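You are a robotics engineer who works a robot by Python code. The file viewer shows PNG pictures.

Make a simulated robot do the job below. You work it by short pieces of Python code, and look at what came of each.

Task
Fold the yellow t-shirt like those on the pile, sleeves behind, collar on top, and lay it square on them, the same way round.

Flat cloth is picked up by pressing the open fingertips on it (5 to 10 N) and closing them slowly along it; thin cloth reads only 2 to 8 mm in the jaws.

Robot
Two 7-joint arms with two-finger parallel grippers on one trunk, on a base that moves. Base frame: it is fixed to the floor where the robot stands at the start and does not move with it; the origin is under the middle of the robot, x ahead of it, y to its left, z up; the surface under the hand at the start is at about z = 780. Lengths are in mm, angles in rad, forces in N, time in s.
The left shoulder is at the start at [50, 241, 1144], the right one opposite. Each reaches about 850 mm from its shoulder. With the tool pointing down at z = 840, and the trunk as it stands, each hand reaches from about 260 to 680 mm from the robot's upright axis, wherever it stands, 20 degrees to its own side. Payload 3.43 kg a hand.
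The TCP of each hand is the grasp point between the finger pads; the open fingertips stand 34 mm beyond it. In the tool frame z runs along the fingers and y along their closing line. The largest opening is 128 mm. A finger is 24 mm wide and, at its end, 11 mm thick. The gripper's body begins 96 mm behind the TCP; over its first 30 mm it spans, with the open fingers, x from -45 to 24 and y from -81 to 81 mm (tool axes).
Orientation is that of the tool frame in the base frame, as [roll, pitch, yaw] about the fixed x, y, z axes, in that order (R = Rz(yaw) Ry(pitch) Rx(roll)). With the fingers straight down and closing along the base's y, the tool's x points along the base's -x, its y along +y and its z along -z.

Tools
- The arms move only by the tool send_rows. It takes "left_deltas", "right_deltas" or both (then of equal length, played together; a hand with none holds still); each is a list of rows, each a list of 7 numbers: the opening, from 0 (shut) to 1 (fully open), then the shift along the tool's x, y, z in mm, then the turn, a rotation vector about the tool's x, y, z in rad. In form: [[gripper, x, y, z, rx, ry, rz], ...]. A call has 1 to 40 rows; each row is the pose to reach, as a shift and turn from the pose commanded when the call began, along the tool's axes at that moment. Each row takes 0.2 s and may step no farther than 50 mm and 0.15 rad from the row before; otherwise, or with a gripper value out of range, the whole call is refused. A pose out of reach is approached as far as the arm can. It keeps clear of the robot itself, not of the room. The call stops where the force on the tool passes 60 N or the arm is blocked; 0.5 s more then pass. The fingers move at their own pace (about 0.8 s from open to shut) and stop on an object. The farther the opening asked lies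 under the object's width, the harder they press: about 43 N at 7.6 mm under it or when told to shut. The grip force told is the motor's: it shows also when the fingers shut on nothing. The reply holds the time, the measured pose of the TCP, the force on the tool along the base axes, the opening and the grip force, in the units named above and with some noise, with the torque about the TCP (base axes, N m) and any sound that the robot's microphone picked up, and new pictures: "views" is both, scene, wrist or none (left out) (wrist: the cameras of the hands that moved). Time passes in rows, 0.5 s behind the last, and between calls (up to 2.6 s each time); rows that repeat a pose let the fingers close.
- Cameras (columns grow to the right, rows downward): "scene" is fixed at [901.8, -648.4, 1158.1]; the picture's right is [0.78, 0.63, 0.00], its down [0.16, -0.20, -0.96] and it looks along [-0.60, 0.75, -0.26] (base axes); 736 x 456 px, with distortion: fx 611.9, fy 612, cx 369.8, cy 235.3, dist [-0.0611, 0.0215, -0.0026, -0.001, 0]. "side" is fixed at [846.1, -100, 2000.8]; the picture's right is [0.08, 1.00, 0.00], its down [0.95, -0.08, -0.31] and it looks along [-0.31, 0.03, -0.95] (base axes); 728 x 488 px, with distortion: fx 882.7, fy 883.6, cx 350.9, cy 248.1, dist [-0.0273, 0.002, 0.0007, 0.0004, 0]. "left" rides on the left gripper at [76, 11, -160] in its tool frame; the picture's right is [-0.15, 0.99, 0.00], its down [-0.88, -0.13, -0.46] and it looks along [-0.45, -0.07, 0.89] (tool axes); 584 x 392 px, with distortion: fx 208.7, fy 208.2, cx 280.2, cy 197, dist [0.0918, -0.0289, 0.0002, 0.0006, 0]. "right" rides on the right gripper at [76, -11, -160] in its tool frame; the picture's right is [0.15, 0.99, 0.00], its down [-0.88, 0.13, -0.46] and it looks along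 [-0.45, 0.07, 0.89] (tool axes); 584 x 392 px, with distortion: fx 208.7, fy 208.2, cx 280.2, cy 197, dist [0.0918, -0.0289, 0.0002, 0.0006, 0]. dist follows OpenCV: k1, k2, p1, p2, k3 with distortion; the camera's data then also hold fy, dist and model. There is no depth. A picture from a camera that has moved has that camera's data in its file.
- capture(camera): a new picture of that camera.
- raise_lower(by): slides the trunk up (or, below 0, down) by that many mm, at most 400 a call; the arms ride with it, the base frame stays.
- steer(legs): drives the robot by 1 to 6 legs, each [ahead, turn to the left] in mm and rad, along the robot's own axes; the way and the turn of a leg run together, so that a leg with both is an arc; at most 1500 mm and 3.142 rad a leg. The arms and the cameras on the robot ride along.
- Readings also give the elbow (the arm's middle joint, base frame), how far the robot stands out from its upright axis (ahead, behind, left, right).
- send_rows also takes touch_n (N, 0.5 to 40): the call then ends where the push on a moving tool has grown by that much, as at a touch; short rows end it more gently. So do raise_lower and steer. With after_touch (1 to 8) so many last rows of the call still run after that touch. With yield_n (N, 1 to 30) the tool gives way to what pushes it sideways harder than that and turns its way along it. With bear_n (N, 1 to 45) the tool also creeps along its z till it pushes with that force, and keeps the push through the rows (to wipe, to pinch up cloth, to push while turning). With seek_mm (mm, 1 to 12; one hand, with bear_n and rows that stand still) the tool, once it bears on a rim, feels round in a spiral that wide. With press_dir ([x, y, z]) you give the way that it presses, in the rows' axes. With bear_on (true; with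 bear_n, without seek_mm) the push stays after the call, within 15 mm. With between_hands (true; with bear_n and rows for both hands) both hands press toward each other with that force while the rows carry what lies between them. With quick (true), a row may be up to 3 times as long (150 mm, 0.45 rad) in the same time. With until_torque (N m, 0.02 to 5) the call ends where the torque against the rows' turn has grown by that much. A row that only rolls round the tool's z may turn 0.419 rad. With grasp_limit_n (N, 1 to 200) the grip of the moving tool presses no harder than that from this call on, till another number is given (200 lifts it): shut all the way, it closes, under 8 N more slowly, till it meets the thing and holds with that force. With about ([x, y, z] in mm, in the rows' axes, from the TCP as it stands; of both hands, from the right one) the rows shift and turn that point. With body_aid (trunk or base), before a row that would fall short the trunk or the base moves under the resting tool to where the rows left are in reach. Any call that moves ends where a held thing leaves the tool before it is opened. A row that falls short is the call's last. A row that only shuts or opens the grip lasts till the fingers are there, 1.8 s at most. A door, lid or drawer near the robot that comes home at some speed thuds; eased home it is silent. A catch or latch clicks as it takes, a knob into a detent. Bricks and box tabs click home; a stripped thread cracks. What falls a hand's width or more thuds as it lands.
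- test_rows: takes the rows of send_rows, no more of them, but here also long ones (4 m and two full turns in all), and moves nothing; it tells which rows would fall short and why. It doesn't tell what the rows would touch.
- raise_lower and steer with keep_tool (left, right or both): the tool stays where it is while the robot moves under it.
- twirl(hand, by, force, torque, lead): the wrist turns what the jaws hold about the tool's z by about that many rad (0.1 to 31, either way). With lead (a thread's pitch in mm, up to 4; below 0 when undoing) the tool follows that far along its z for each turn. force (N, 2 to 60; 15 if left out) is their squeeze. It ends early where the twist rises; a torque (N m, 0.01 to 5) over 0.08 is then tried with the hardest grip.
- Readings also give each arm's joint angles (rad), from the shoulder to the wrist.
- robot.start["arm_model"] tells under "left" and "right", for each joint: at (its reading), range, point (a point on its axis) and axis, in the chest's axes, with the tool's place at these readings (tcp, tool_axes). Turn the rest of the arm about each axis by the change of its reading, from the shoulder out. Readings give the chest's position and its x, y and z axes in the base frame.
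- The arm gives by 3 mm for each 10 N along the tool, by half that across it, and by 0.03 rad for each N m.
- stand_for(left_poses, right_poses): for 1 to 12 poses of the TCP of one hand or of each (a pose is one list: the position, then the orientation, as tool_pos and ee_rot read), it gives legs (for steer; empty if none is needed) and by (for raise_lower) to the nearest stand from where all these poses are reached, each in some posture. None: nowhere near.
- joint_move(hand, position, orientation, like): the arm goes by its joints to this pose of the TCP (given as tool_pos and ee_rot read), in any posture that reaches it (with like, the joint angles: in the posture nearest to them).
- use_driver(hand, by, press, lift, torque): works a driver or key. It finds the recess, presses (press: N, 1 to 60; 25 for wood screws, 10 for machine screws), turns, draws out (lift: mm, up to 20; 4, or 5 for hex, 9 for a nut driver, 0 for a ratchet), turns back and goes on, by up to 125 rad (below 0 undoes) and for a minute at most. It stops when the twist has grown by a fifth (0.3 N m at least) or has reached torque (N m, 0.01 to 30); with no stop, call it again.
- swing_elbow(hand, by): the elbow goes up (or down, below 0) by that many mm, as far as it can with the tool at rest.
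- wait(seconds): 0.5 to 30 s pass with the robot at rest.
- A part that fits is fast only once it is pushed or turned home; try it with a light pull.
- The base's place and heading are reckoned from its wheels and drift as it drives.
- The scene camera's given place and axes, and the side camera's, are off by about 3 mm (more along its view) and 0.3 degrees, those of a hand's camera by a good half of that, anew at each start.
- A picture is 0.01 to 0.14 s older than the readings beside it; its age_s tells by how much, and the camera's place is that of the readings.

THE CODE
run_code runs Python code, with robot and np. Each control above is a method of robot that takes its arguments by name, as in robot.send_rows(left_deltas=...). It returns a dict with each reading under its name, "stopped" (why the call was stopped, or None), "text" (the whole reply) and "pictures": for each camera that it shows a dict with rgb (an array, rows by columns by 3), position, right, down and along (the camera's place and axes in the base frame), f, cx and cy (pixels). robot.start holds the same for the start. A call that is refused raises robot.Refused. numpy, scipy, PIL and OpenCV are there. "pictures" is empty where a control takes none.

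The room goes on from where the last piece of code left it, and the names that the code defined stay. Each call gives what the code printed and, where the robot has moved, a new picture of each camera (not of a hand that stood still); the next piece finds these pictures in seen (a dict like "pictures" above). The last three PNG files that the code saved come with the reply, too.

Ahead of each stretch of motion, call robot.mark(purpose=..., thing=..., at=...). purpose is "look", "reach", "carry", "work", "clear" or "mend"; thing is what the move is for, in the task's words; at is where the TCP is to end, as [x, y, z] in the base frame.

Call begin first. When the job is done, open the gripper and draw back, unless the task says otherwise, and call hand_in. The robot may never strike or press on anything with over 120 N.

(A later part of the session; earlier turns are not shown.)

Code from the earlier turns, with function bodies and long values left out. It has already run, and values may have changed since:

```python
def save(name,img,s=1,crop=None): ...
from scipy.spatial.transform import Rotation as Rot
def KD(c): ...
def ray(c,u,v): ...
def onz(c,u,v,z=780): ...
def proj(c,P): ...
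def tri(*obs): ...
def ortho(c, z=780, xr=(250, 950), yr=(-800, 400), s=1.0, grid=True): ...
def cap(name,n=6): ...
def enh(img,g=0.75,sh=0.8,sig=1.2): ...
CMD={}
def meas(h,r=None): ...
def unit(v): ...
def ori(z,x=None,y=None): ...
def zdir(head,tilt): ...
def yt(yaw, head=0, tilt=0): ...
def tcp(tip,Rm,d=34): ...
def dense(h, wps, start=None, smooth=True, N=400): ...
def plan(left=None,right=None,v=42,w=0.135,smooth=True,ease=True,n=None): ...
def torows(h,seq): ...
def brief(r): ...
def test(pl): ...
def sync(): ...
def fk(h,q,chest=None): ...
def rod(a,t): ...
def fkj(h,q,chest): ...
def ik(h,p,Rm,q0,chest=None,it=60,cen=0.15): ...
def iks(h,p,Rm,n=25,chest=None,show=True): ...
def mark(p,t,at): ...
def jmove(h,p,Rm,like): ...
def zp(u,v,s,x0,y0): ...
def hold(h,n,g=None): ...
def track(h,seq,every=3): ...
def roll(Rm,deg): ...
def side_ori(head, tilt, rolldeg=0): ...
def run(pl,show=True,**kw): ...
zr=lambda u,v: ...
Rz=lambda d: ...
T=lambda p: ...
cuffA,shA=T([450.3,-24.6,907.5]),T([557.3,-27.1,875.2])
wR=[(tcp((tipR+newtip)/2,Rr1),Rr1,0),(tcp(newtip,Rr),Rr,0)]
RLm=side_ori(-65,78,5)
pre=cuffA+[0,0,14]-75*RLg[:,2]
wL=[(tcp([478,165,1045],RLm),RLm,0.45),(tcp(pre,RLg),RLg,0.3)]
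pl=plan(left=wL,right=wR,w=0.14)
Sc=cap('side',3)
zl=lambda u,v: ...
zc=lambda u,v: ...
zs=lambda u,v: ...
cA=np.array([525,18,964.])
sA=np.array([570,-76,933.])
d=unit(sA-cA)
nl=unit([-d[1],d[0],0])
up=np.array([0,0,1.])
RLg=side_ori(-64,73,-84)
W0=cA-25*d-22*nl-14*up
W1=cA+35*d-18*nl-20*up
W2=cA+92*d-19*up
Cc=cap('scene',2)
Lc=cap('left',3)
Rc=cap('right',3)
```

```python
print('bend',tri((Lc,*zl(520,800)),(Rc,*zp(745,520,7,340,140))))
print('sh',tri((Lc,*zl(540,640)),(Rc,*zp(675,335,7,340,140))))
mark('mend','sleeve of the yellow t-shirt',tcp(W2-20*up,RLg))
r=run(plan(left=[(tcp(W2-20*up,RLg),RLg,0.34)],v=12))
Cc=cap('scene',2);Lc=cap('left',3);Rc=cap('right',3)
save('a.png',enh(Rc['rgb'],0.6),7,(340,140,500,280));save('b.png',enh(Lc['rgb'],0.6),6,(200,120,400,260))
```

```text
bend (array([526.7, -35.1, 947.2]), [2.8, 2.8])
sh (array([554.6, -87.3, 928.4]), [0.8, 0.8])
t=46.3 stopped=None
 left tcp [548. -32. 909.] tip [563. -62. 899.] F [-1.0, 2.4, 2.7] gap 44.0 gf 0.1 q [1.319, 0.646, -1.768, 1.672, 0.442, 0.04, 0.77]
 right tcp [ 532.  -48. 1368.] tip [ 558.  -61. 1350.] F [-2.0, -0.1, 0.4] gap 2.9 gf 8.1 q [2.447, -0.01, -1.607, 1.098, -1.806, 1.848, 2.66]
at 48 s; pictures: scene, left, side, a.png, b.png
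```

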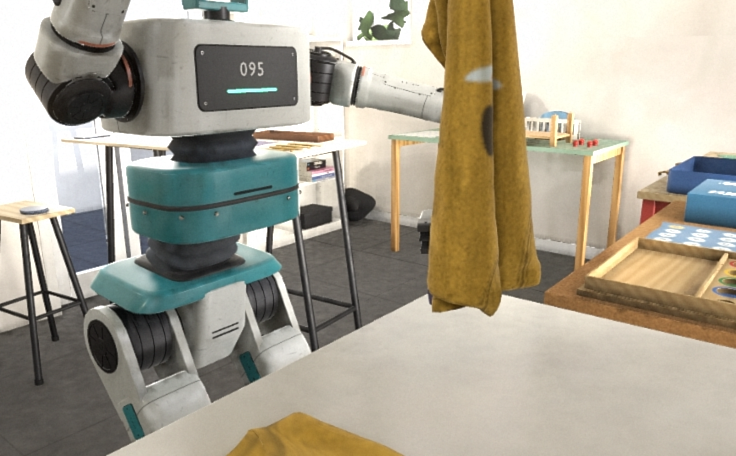

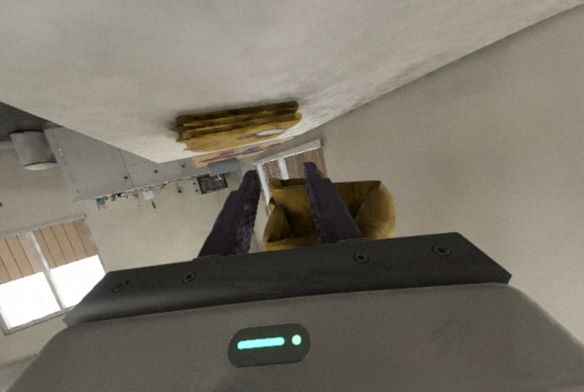

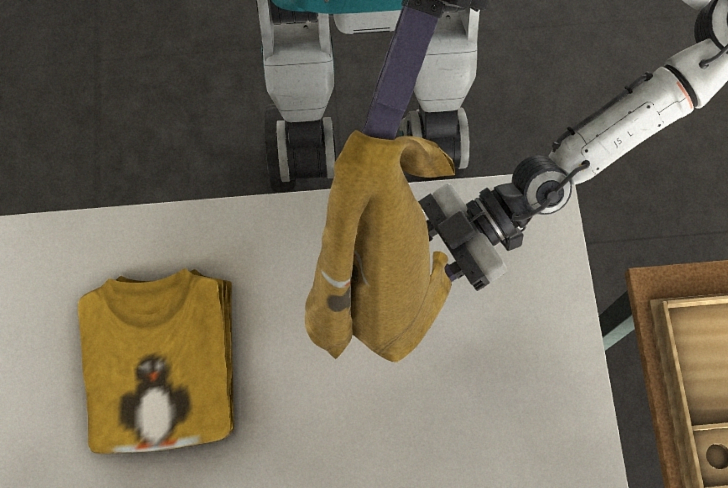

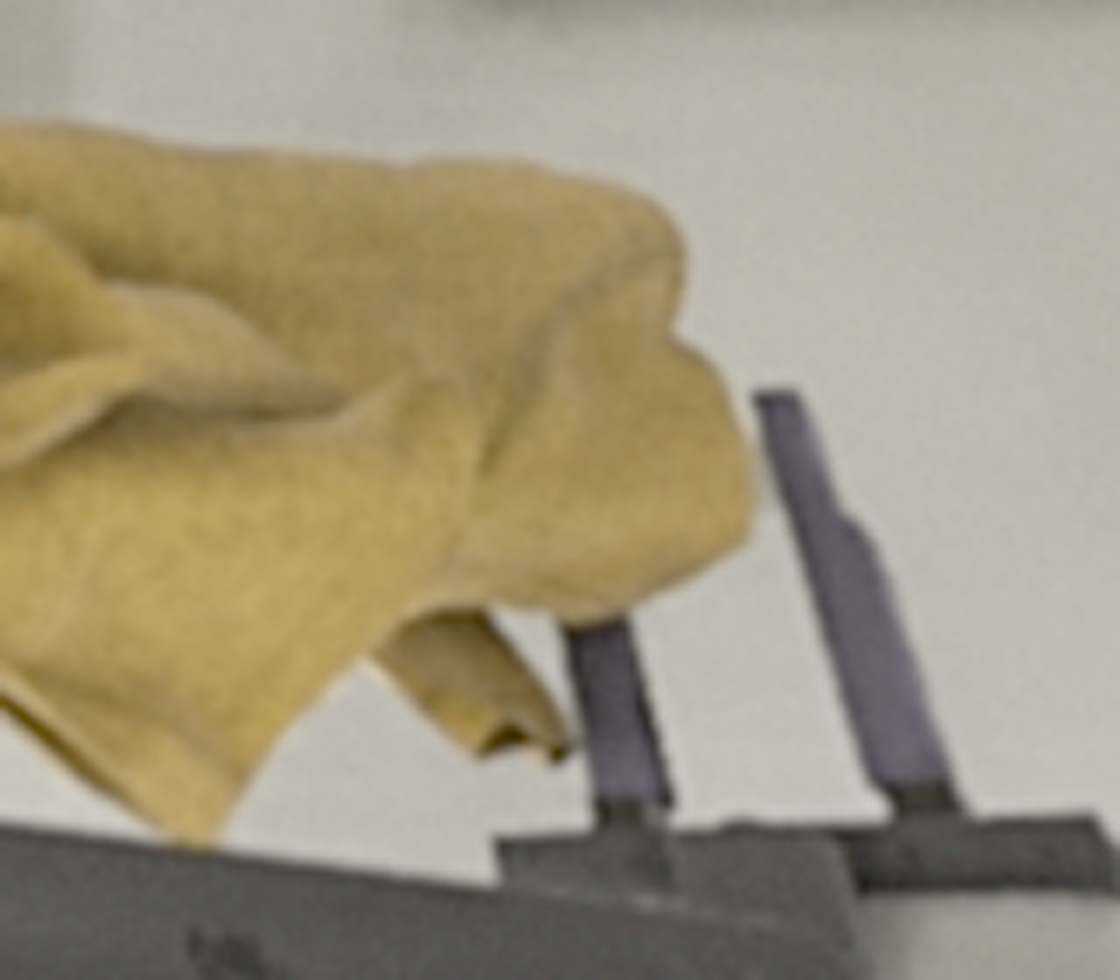

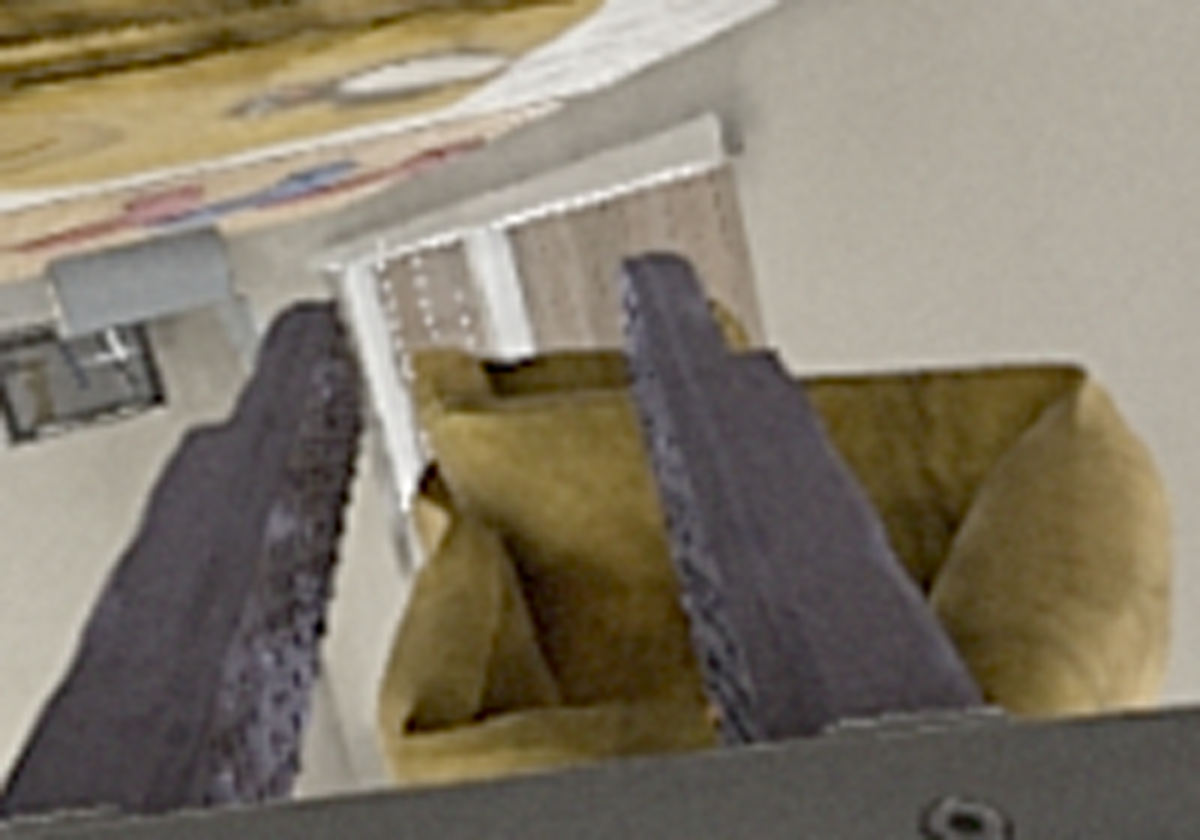

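```python
RLg=side_ori(-63,100,-86);G=np.array([554,-73,945.])
pl=plan(left=[(tcp(G,RLg),RLg,0.34)],v=14,w=0.09);track('left',pl['left']);t=test(pl)
mark('reach','shoulder of the yellow t-shirt',tcp(G,RLg))
if 'every row' in t['text']:
    r=run(pl)
    Cc=cap('scene',2);Lc=cap('left',3);Rc=cap('right',3)
    save('a.png',enh(Rc['rgb'],0.6),7,(340,140,500,280));save('b.png',enh(Lc['rgb'],0.6),6,(200,120,400,260));save('c.png',enh(Cc['rgb'],0.6),6,(390,200,560,340))
```

```text
left 0 [ 1.26  0.65 -1.71  1.67  0.42  0.05  0.75] 0.0 elb [ 295.  414. 1063.] wr [448. 172. 971.]
  left 3 [ 0.93  0.63 -1.38  1.63  0.34  0.19  0.61] 0.0 elb [262. 409. 991.] wr [438. 173. 931.]
  left 6 [ 0.74  0.55 -1.2   1.56  0.33  0.35  0.5 ] 0.0 elb [240. 389. 948.] wr [433. 164. 898.]
7 rows: every row is in reach
t=49.4 stopped=None
 left tcp [539. -42. 940.] tip [554. -72. 945.] F [0.5, 3.2, 1.8] gap 44.0 gf 0.3 q [0.757, 0.562, -1.22, 1.559, 0.367, 0.358, 0.471]
 right tcp [ 532.  -48. 1368.] tip [ 558.  -61. 1350.] F [-2.0, 0.0, 0.4] gap 2.9 gf 8.5 q [2.447, -0.01, -1.607, 1.098, -1.806, 1.848, 2.66]
at 49 s; pictures: scene, left, side, a.png, b.png, c.png
```

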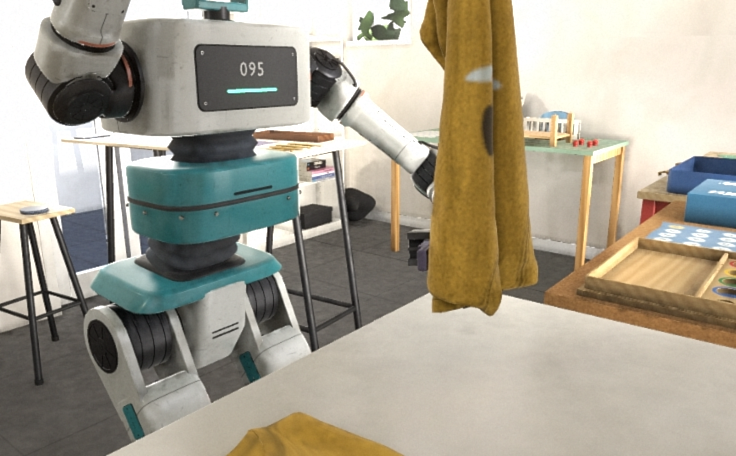

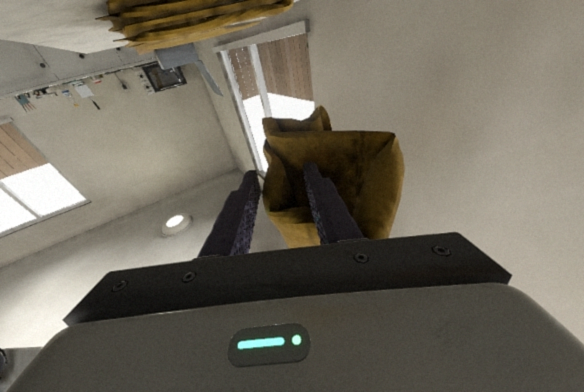

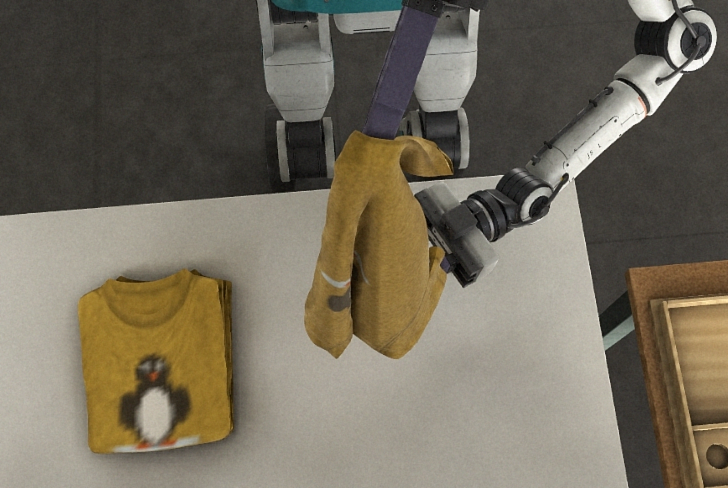

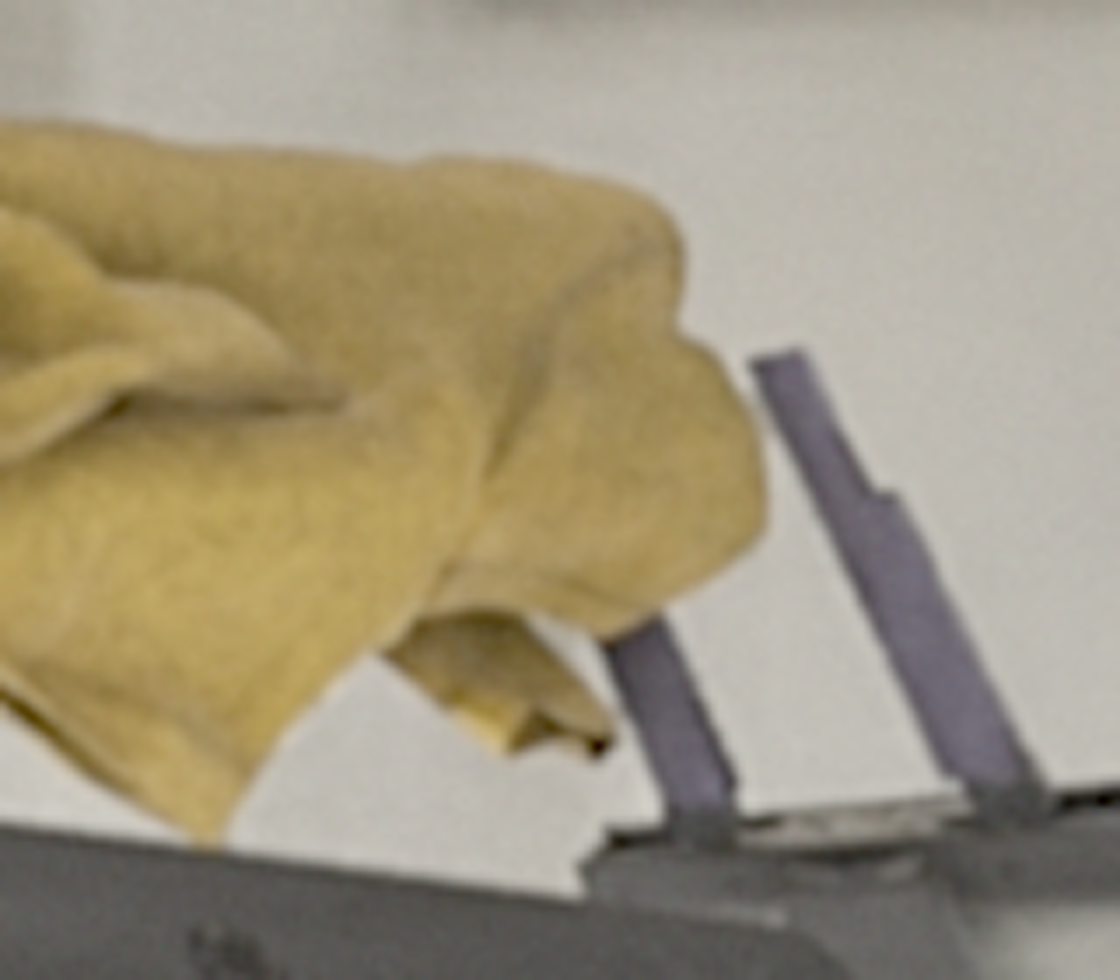

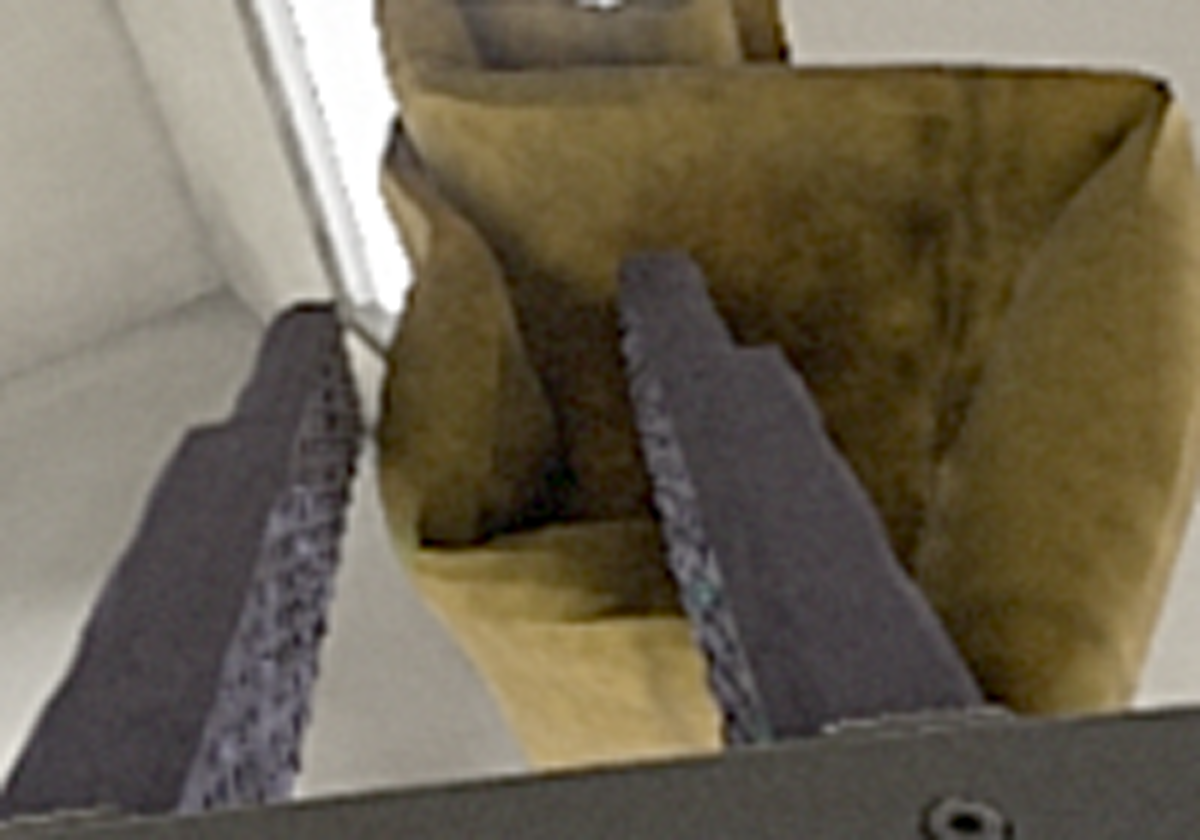

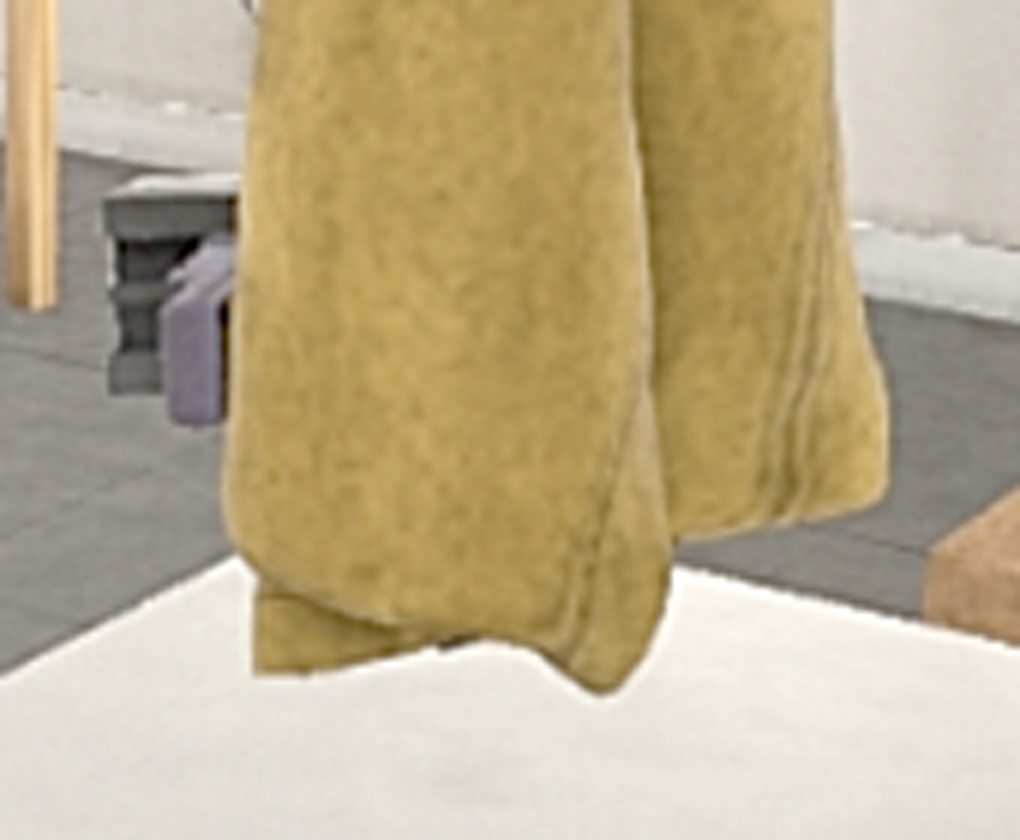

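```python
p=CMD['left'][0]
r=run({'left':[(p,RLg,g) for g in(0.22,0.1,0,0,0)]})
Lc=cap('left',3);save('b.png',enh(Lc['rgb'],0.6),6,(200,120,400,260))
L1=side_ori(-66,92,-45);L2=side_ori(-68,88,25);L3=side_ori(-68,88,88)
Q1=side_ori(0,55,140);Q2=side_ori(30,50,110);Q3=side_ori(50,50,85)
wL=[(tcp([530,40,1030],L1),L1,0),(tcp([530,70,1190],L2),L2,0),(tcp([535,60,1340],L3),L3,0)]
wR=[(tcp([555,-190,1300],Q1),Q1,0),(tcp([530,-240,1200],Q2),Q2,0),(tcp([510,-200,1120],Q3),Q3,0)]
pl=plan(left=wL,right=wR,w=0.14,v=36);track('left',pl['left']);track('right',pl['right'])
print([round(np.linalg.norm(a[0]+34*a[1][:,2]-b[0]-34*b[1][:,2])) for a,b in zip(pl['left'],pl['right'])])
test({k:v[:18] for k,v in pl.items()})
```

```text
t=56.1 stopped=None
 left tcp [539. -42. 939.] tip [554. -72. 945.] F [0.4, 3.3, 1.7] gap 2.7 gf 11.1 q [0.757, 0.562, -1.22, 1.559, 0.367, 0.358, 0.473]
 right tcp [ 532.  -48. 1368.] tip [ 558.  -61. 1350.] F [-2.1, 0.0, 0.4] gap 2.9 gf 8.3 q [2.447, -0.01, -1.607, 1.098, -1.806, 1.848, 2.66]
  left 0 [ 0.77  0.61 -1.22  1.6   0.34  0.35  0.46] 0.0 elb [239. 403. 958.] wr [432. 178. 907.]
  left 3 [ 0.88  0.88 -1.24  1.79  0.2   0.35  0.41] 0.0 elb [ 218.  468. 1014.] wr [424. 253. 968.]
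  left 6 [ 1.05  1.03 -1.29  1.88  0.02  0.35  0.37] 0.0 elb [ 205.  497. 1062.] wr [ 421.  291. 1031.]
  left 9 [ 1.19  1.09 -1.28  1.91 -0.17  0.38  0.29] 0.0 elb [ 201.  507. 1090.] wr [ 426.  308. 1089.]
  left 12 [ 1.34  1.11 -1.26  1.91 -0.37  0.44  0.21] 0.0 elb [ 201.  511. 1114.] wr [ 428.  318. 1150.]
  left 15 [ 1.46  1.1  -1.22  1.88 -0.55  0.5   0.11] 0.0 elb [ 208.  509. 1134.] wr [ 429.  320. 1210.]
  left 18 [ 1.55  1.05 -1.15  1.82 -0.69  0.58 -0.07] 0.0 elb [ 221.  500. 1149.] wr [ 431.  319. 1266.]
  left 21 [ 1.63  0.96 -1.07  1.72 -0.81  0.68 -0.3 ] 0.0 elb [ 241.  486. 1165.] wr [ 433.  315. 1321.]
  left 23 [ 1.67  0.91 -1.03  1.66 -0.86  0.73 -0.42] 0.0 elb [ 252.  475. 1175.] wr [ 434.  310. 1349.]
  right 0 [ 2.46  0.06 -1.64  1.19 -1.77  1.81  2.63] 0.0 elb [ 246. -241. 1386.] wr [ 352.   21. 1489.]
  right 3 [ 2.45  0.49 -1.62  1.62 -1.74  1.62  2.28] 0.0 elb [ 231. -371. 1362.] wr [ 335. -109. 1468.]
  right 6 [ 2.36  0.78 -1.53  1.77 -1.69  1.49  1.81] 0.0 elb [ 215. -444. 1312.] wr [ 333. -204. 1449.]
  right 9 [ 2.24  0.98 -1.44  1.87 -1.63  1.39  1.41] 0.0 elb [ 197. -487. 1264.] wr [ 332. -267. 1419.]
  right 12 [ 2.12  1.12 -1.37  1.9  -1.52  1.31  0.98] 0.0 elb [ 178. -512. 1227.] wr [ 339. -318. 1391.]
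  right 15 [ 2.    1.19 -1.33  1.89 -1.4   1.27  0.57] 0.0 elb [ 168. -522. 1205.] wr [ 352. -348. 1367.]
  right 18 [ 1.89  1.25 -1.3   1.92 -1.32  1.18  0.24] 0.0 elb [ 157. -530. 1186.] wr [ 358. -362. 1334.]
  right 21 [ 1.79  1.27 -1.28  1.94 -1.25  1.13 -0.08] 0.0 elb [ 158. -531. 1174.] wr [ 370. -364. 1306.]
  right 23 [ 1.74  1.25 -1.27  1.94 -1.23  1.11 -0.22] 0.0 elb [ 163. -530. 1170.] wr [ 377. -358. 1294.]
[395, 380, 371, 366, 364, 359, 350, 341, 334, 328, 322, 318, 315, 313, 311, 309, 309, 311, 314, 318, 324, 330, 337, 342]
18 rows: every row is in reach
at 56 s; pictures: scene, left, side, b.png
```

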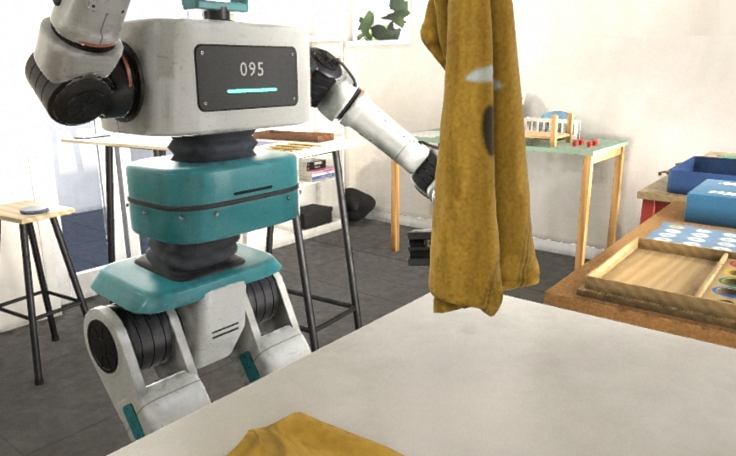

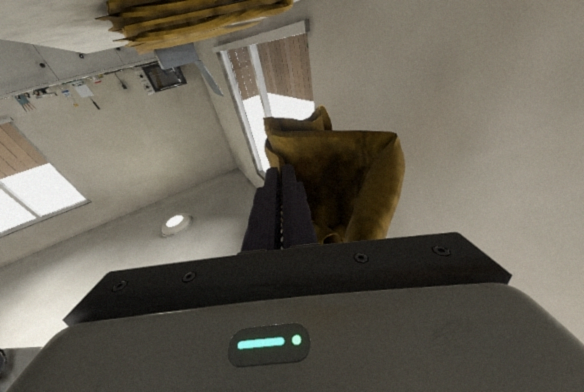

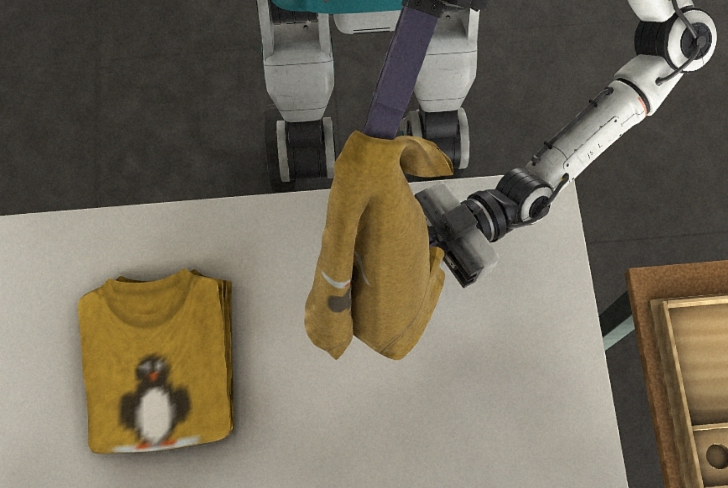

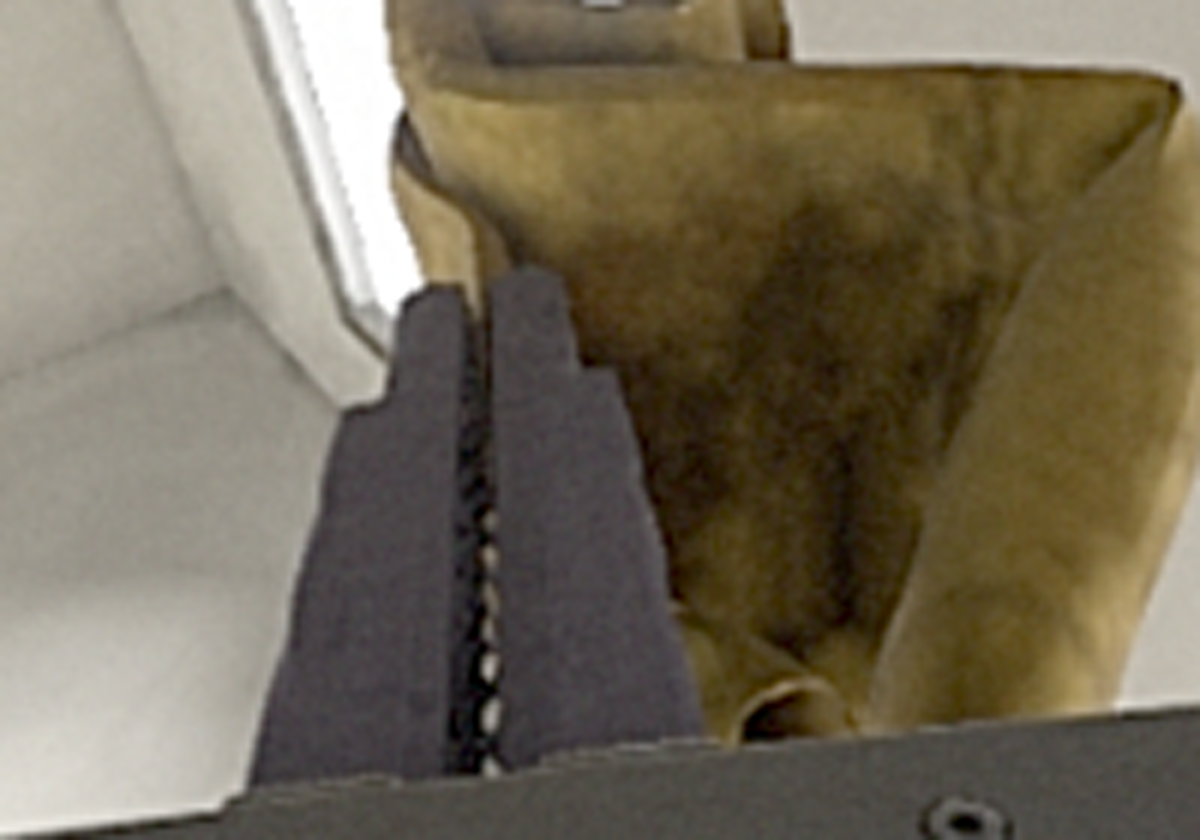

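```python
wL=[(tcp([520,50,990],L1),L1,0),(tcp([530,110,1170],L2),L2,0)]
wR=[(tcp([555,-190,1300],Q1),Q1,0),(tcp([530,-260,1220],Q2),Q2,0)]
pl=plan(left=wL,right=wR,w=0.14,v=32)
print([round(np.linalg.norm(a[0]+34*a[1][:,2]-b[0]-34*b[1][:,2])) for a,b in zip(pl['left'],pl['right'])])
mark('work','yellow t-shirt',wL[-1][0])
r=run(pl)
```

```text
[400, 392, 390, 391, 393, 394, 393, 391, 390, 389, 387, 386, 384, 380, 376, 373]
t=60.0 stopped=None
 left tcp [ 518.  141. 1171.] tip [ 530.  110. 1170.] F [-0.2, 1.9, 1.5] gap 2.7 gf 11.6 q [1.279, 1.175, -1.101, 1.852, -0.456, 0.593, 0.019]
 right tcp [ 506. -274. 1241.] tip [ 529. -261. 1219.] F [-1.8, 2.8, 0.2] gap 2.9 gf 8.6 q [2.14, 1.192, -1.421, 1.808, -1.332, 1.302, 0.552]
at 60 s; pictures: scene, right, left, side
```

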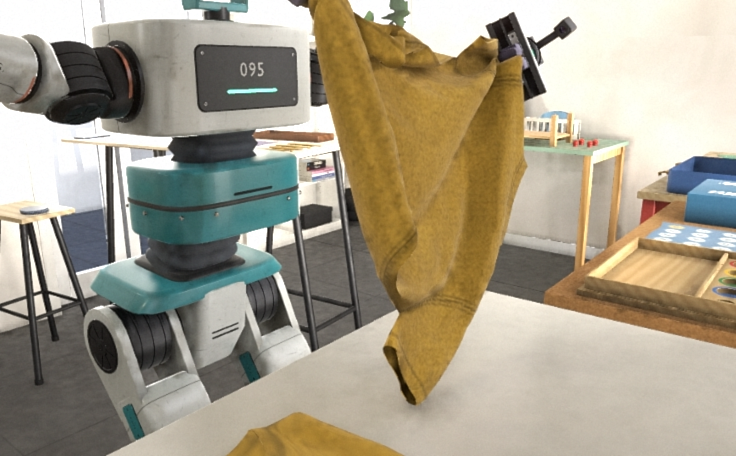

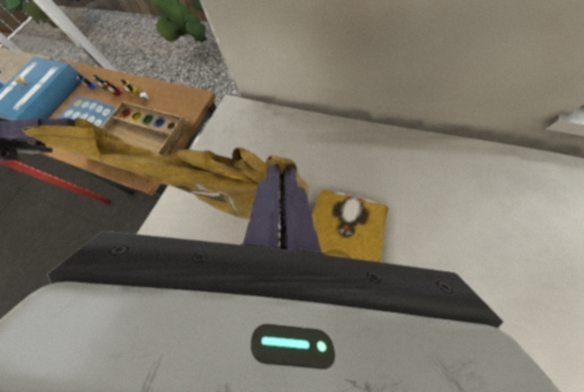

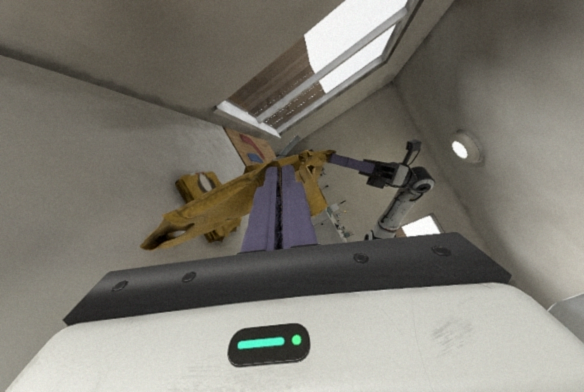

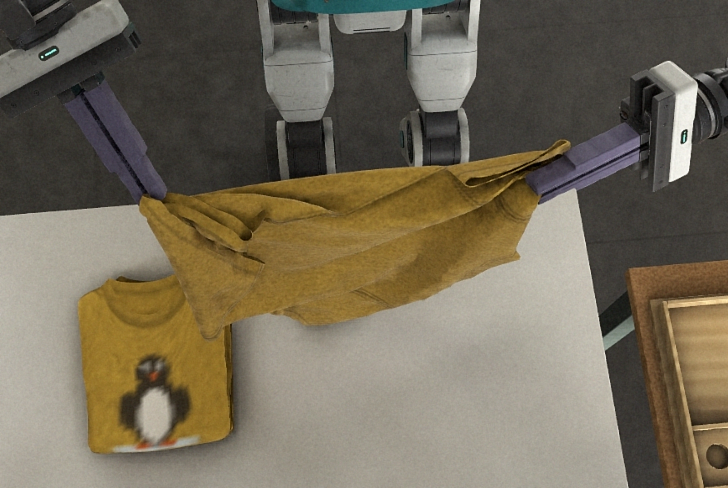

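```python
L3=side_ori(-70,88,80);Q3=side_ori(62,48,95)
wL=[(tcp([570,20,1350],L3),L3,0)]
wR=[(tcp([430,-90,1060],Q3),Q3,0)]
pl=plan(left=wL,right=wR,w=0.14,v=30)
print([round(np.linalg.norm(a[0]+34*a[1][:,2]-b[0]-34*b[1][:,2])) for a,b in zip(pl['left'],pl['right'])])
track('right',pl['right']);t=test(pl)
if 'every row' in t['text']:
    mark('work','yellow t-shirt',wL[-1][0])
    r=run(pl)
```

```text
[357, 327, 303, 285, 276, 276, 285, 302, 326, 340]
  right 0 [ 2.11  1.2  -1.4   1.84 -1.33  1.29  0.54] 0.0 elb [ 162. -522. 1215.] wr [ 349. -359. 1384.]
  right 3 [ 1.96  1.24 -1.36  2.03 -1.29  1.16  0.39] 0.0 elb [ 158. -528. 1193.] wr [ 339. -332. 1332.]
  right 6 [ 1.82  1.23 -1.35  2.16 -1.29  1.04  0.24] 0.0 elb [ 167. -527. 1179.] wr [ 336. -300. 1281.]
  right 9 [ 1.71  1.17 -1.36  2.24 -1.33  0.96  0.11] 0.0 elb [ 188. -518. 1167.] wr [ 336. -267. 1241.]
10 rows: every row is in reach
t=63.2 stopped=None
 left tcp [ 558.   51. 1351.] tip [ 570.   19. 1350.] F [-0.5, 2.3, 0.8] gap 2.7 gf 11.8 q [1.719, 0.73, -1.079, 1.471, -0.846, 0.747, -0.354]
 right tcp [ 416. -113. 1082.] tip [ 428.  -91. 1059.] F [-1.5, 1.5, -0.1] gap 2.9 gf 7.7 q [1.855, 1.183, -1.527, 2.246, -1.3, 0.901, 0.096]
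at 64 s; pictures: scene, right, left, side
```

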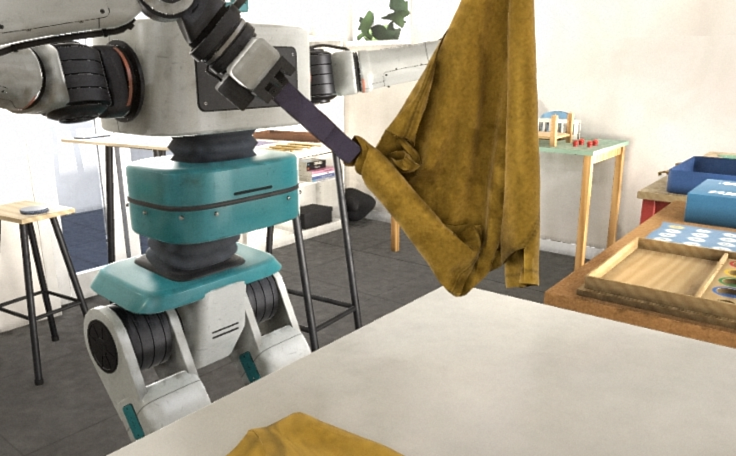

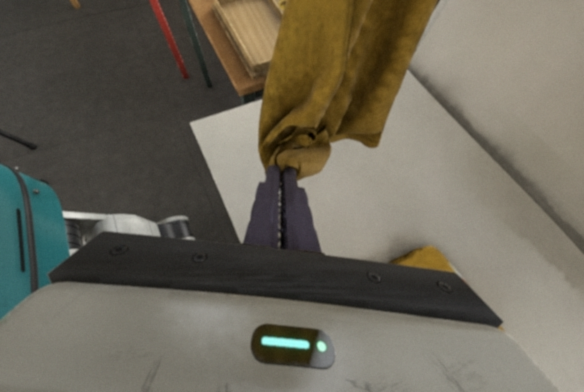

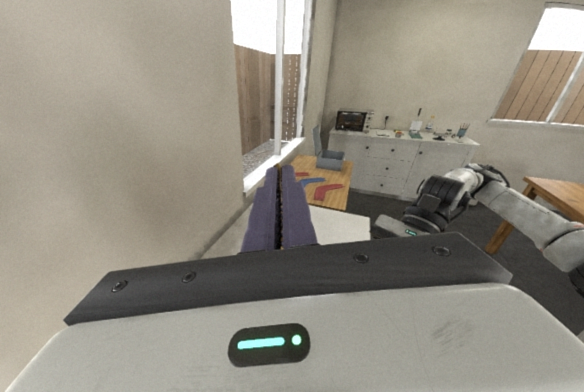

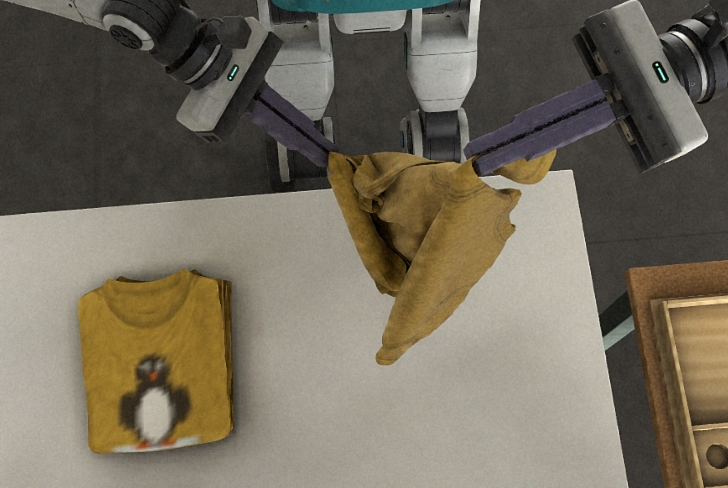

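```python
p,Rm,_=CMD['right']
Q4=side_ori(72,70,90)
pl=plan(right=[(p-45*Rm[:,2],Rm,0.45),(tcp([510,-190,1030],Q4),Q4,0.45)],v=30)
pl['right']=[(p,Rm,0.2),(p,Rm,0.4)]+[(a,b,0.45) for a,b,c in pl['right']]
mark('clear','hem of the yellow t-shirt',pl['right'][-1][0])
r=run(pl)
robot.wait(seconds=2)
Cc=cap('scene',2);Rc=cap('right',3);Sc=cap('side',3)
save('a.png',enh(Cc['rgb']),3,(380,0,620,400));save('b.png',enh(Rc['rgb'],0.6),5,(180,0,420,250));save('c.png',enh(Sc['rgb']),5,(340,120,580,400))
```

```text
t=68.2 stopped=None
 left tcp [ 558.   52. 1351.] tip [ 569.   20. 1350.] F [1.4, 3.1, 1.4] gap 2.7 gf 11.5 q [1.719, 0.731, -1.08, 1.475, -0.848, 0.747, -0.353]
 right tcp [ 499. -221. 1041.] tip [ 509. -191. 1030.] F [-2.8, 0.9, -0.2] gap 58.0 gf 0.1 q [1.428, 1.309, -1.473, 1.728, -0.468, 0.878, -1.319]
at 73 s; pictures: scene, right, side, a.png, b.png, c.png
```

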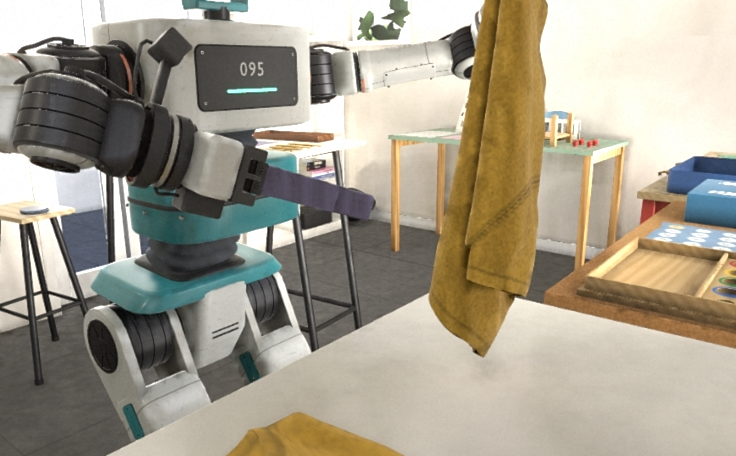

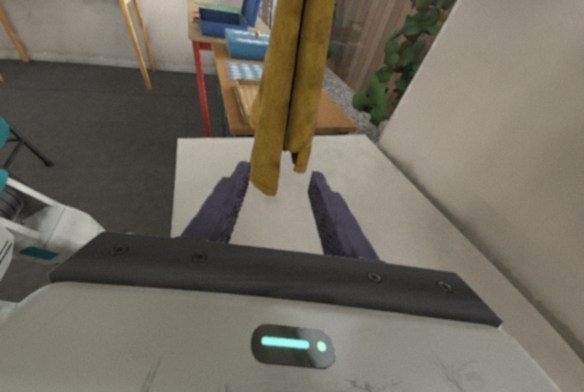

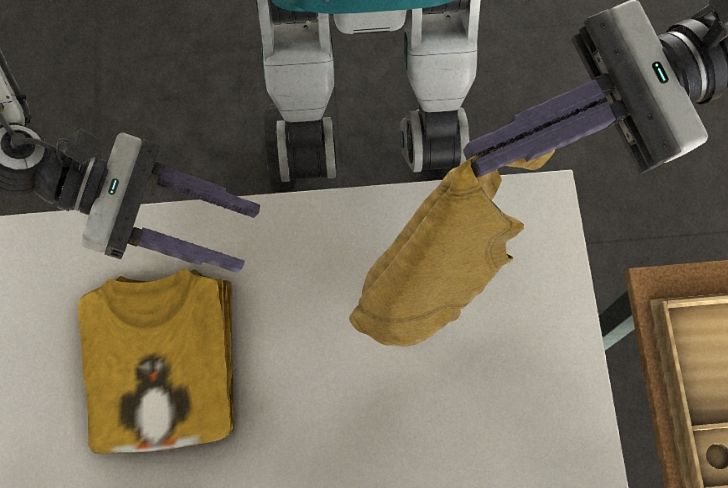

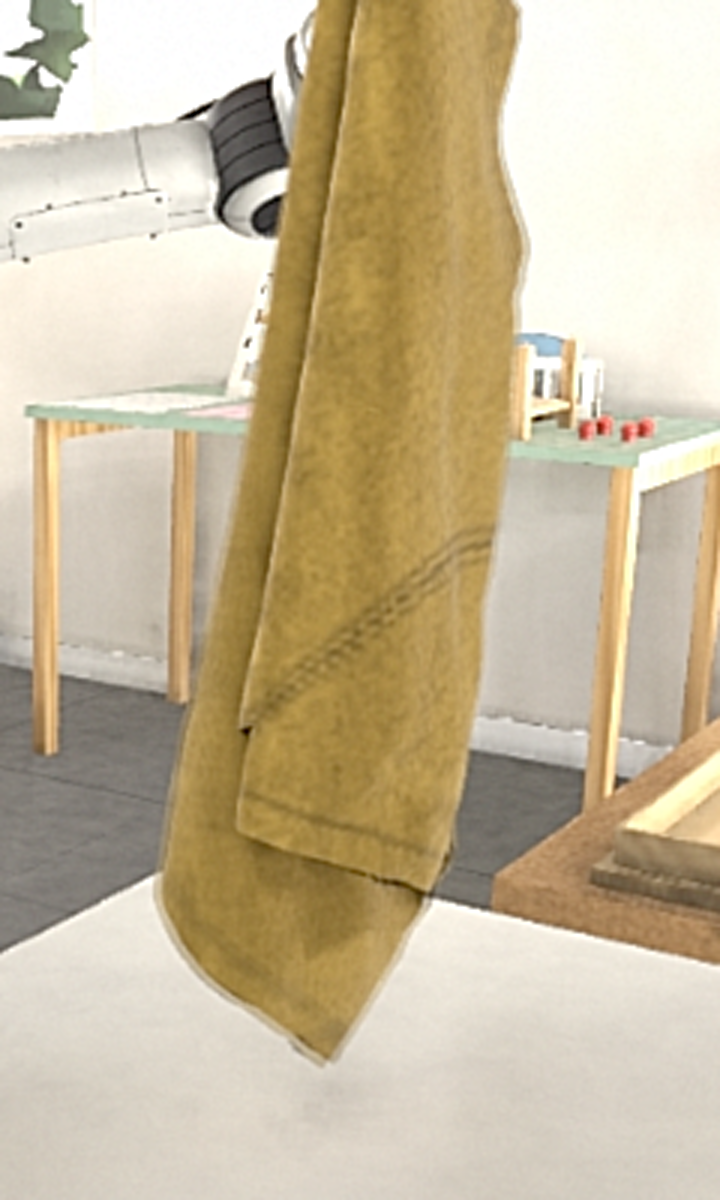

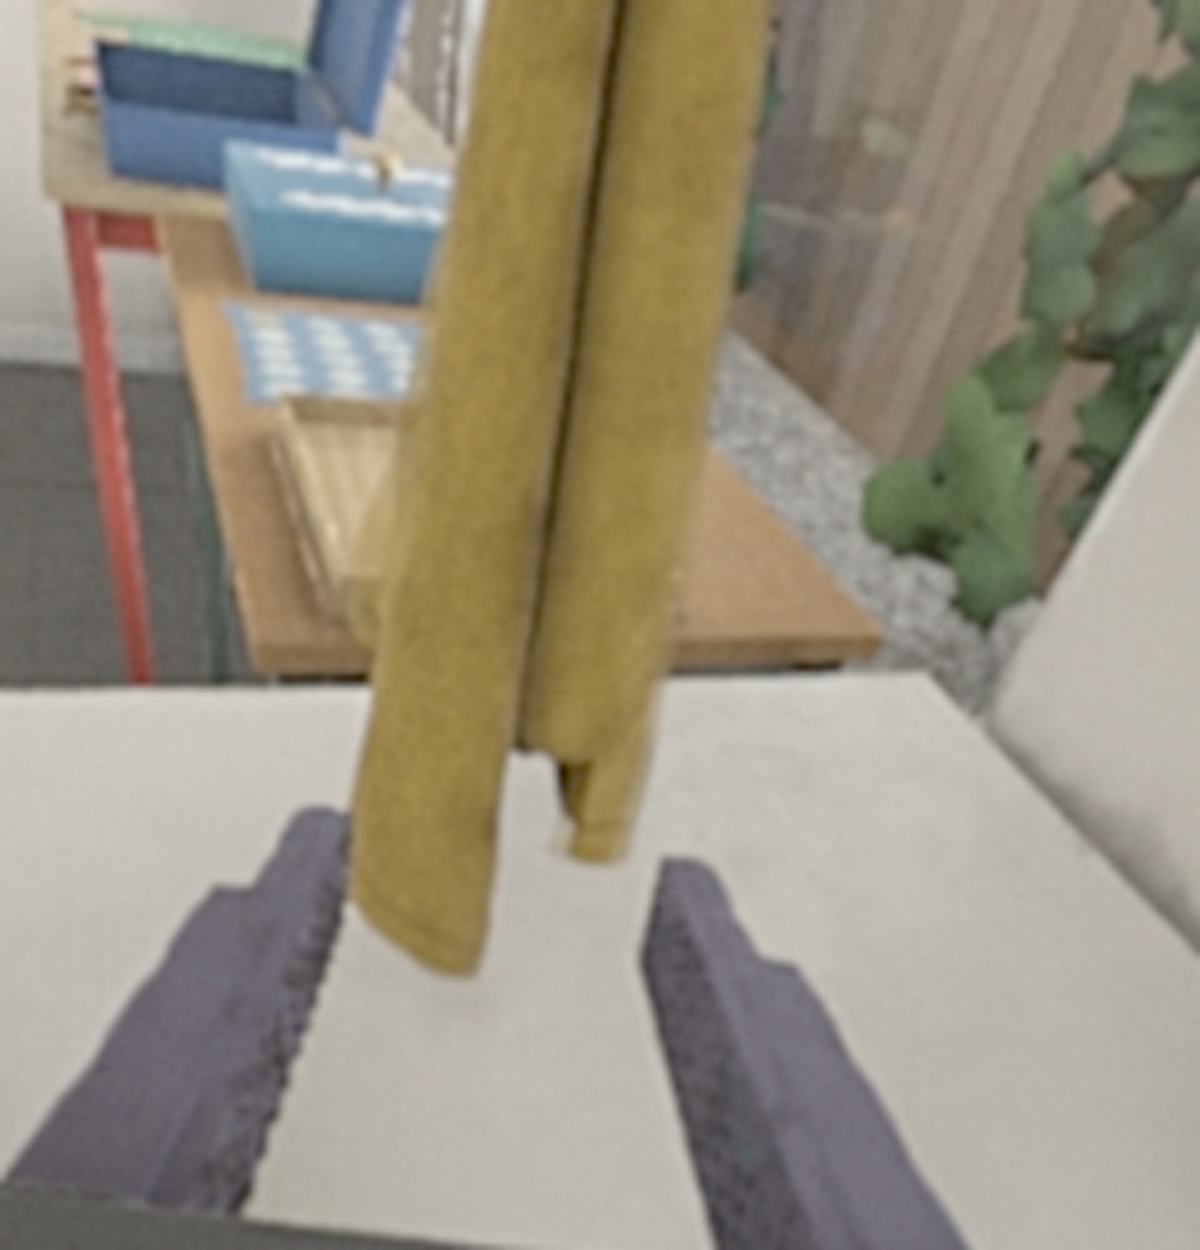

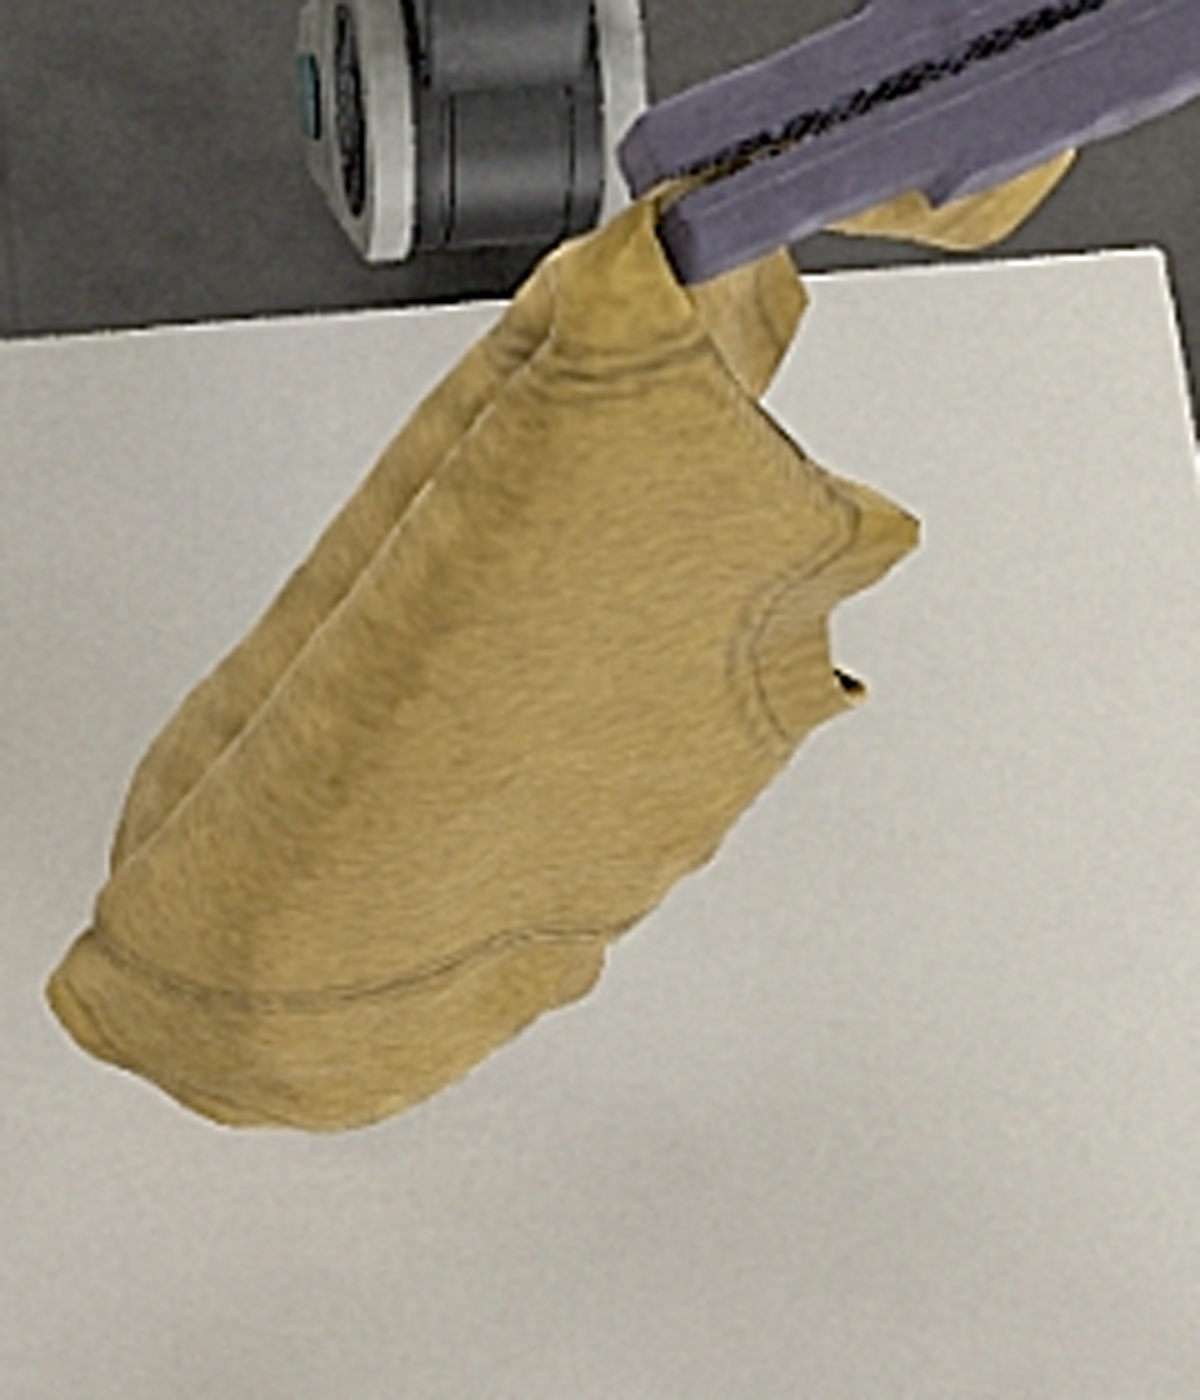

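```python
Cc=cap('scene',4);Rc=cap('right',4)
save('a.png',enh(Cc['rgb']),7,(410,220,560,370));save('b.png',enh(Rc['rgb'],0.6),9,(230,90,340,210))
```

```text
at 73 s; pictures: a.png, b.png
```

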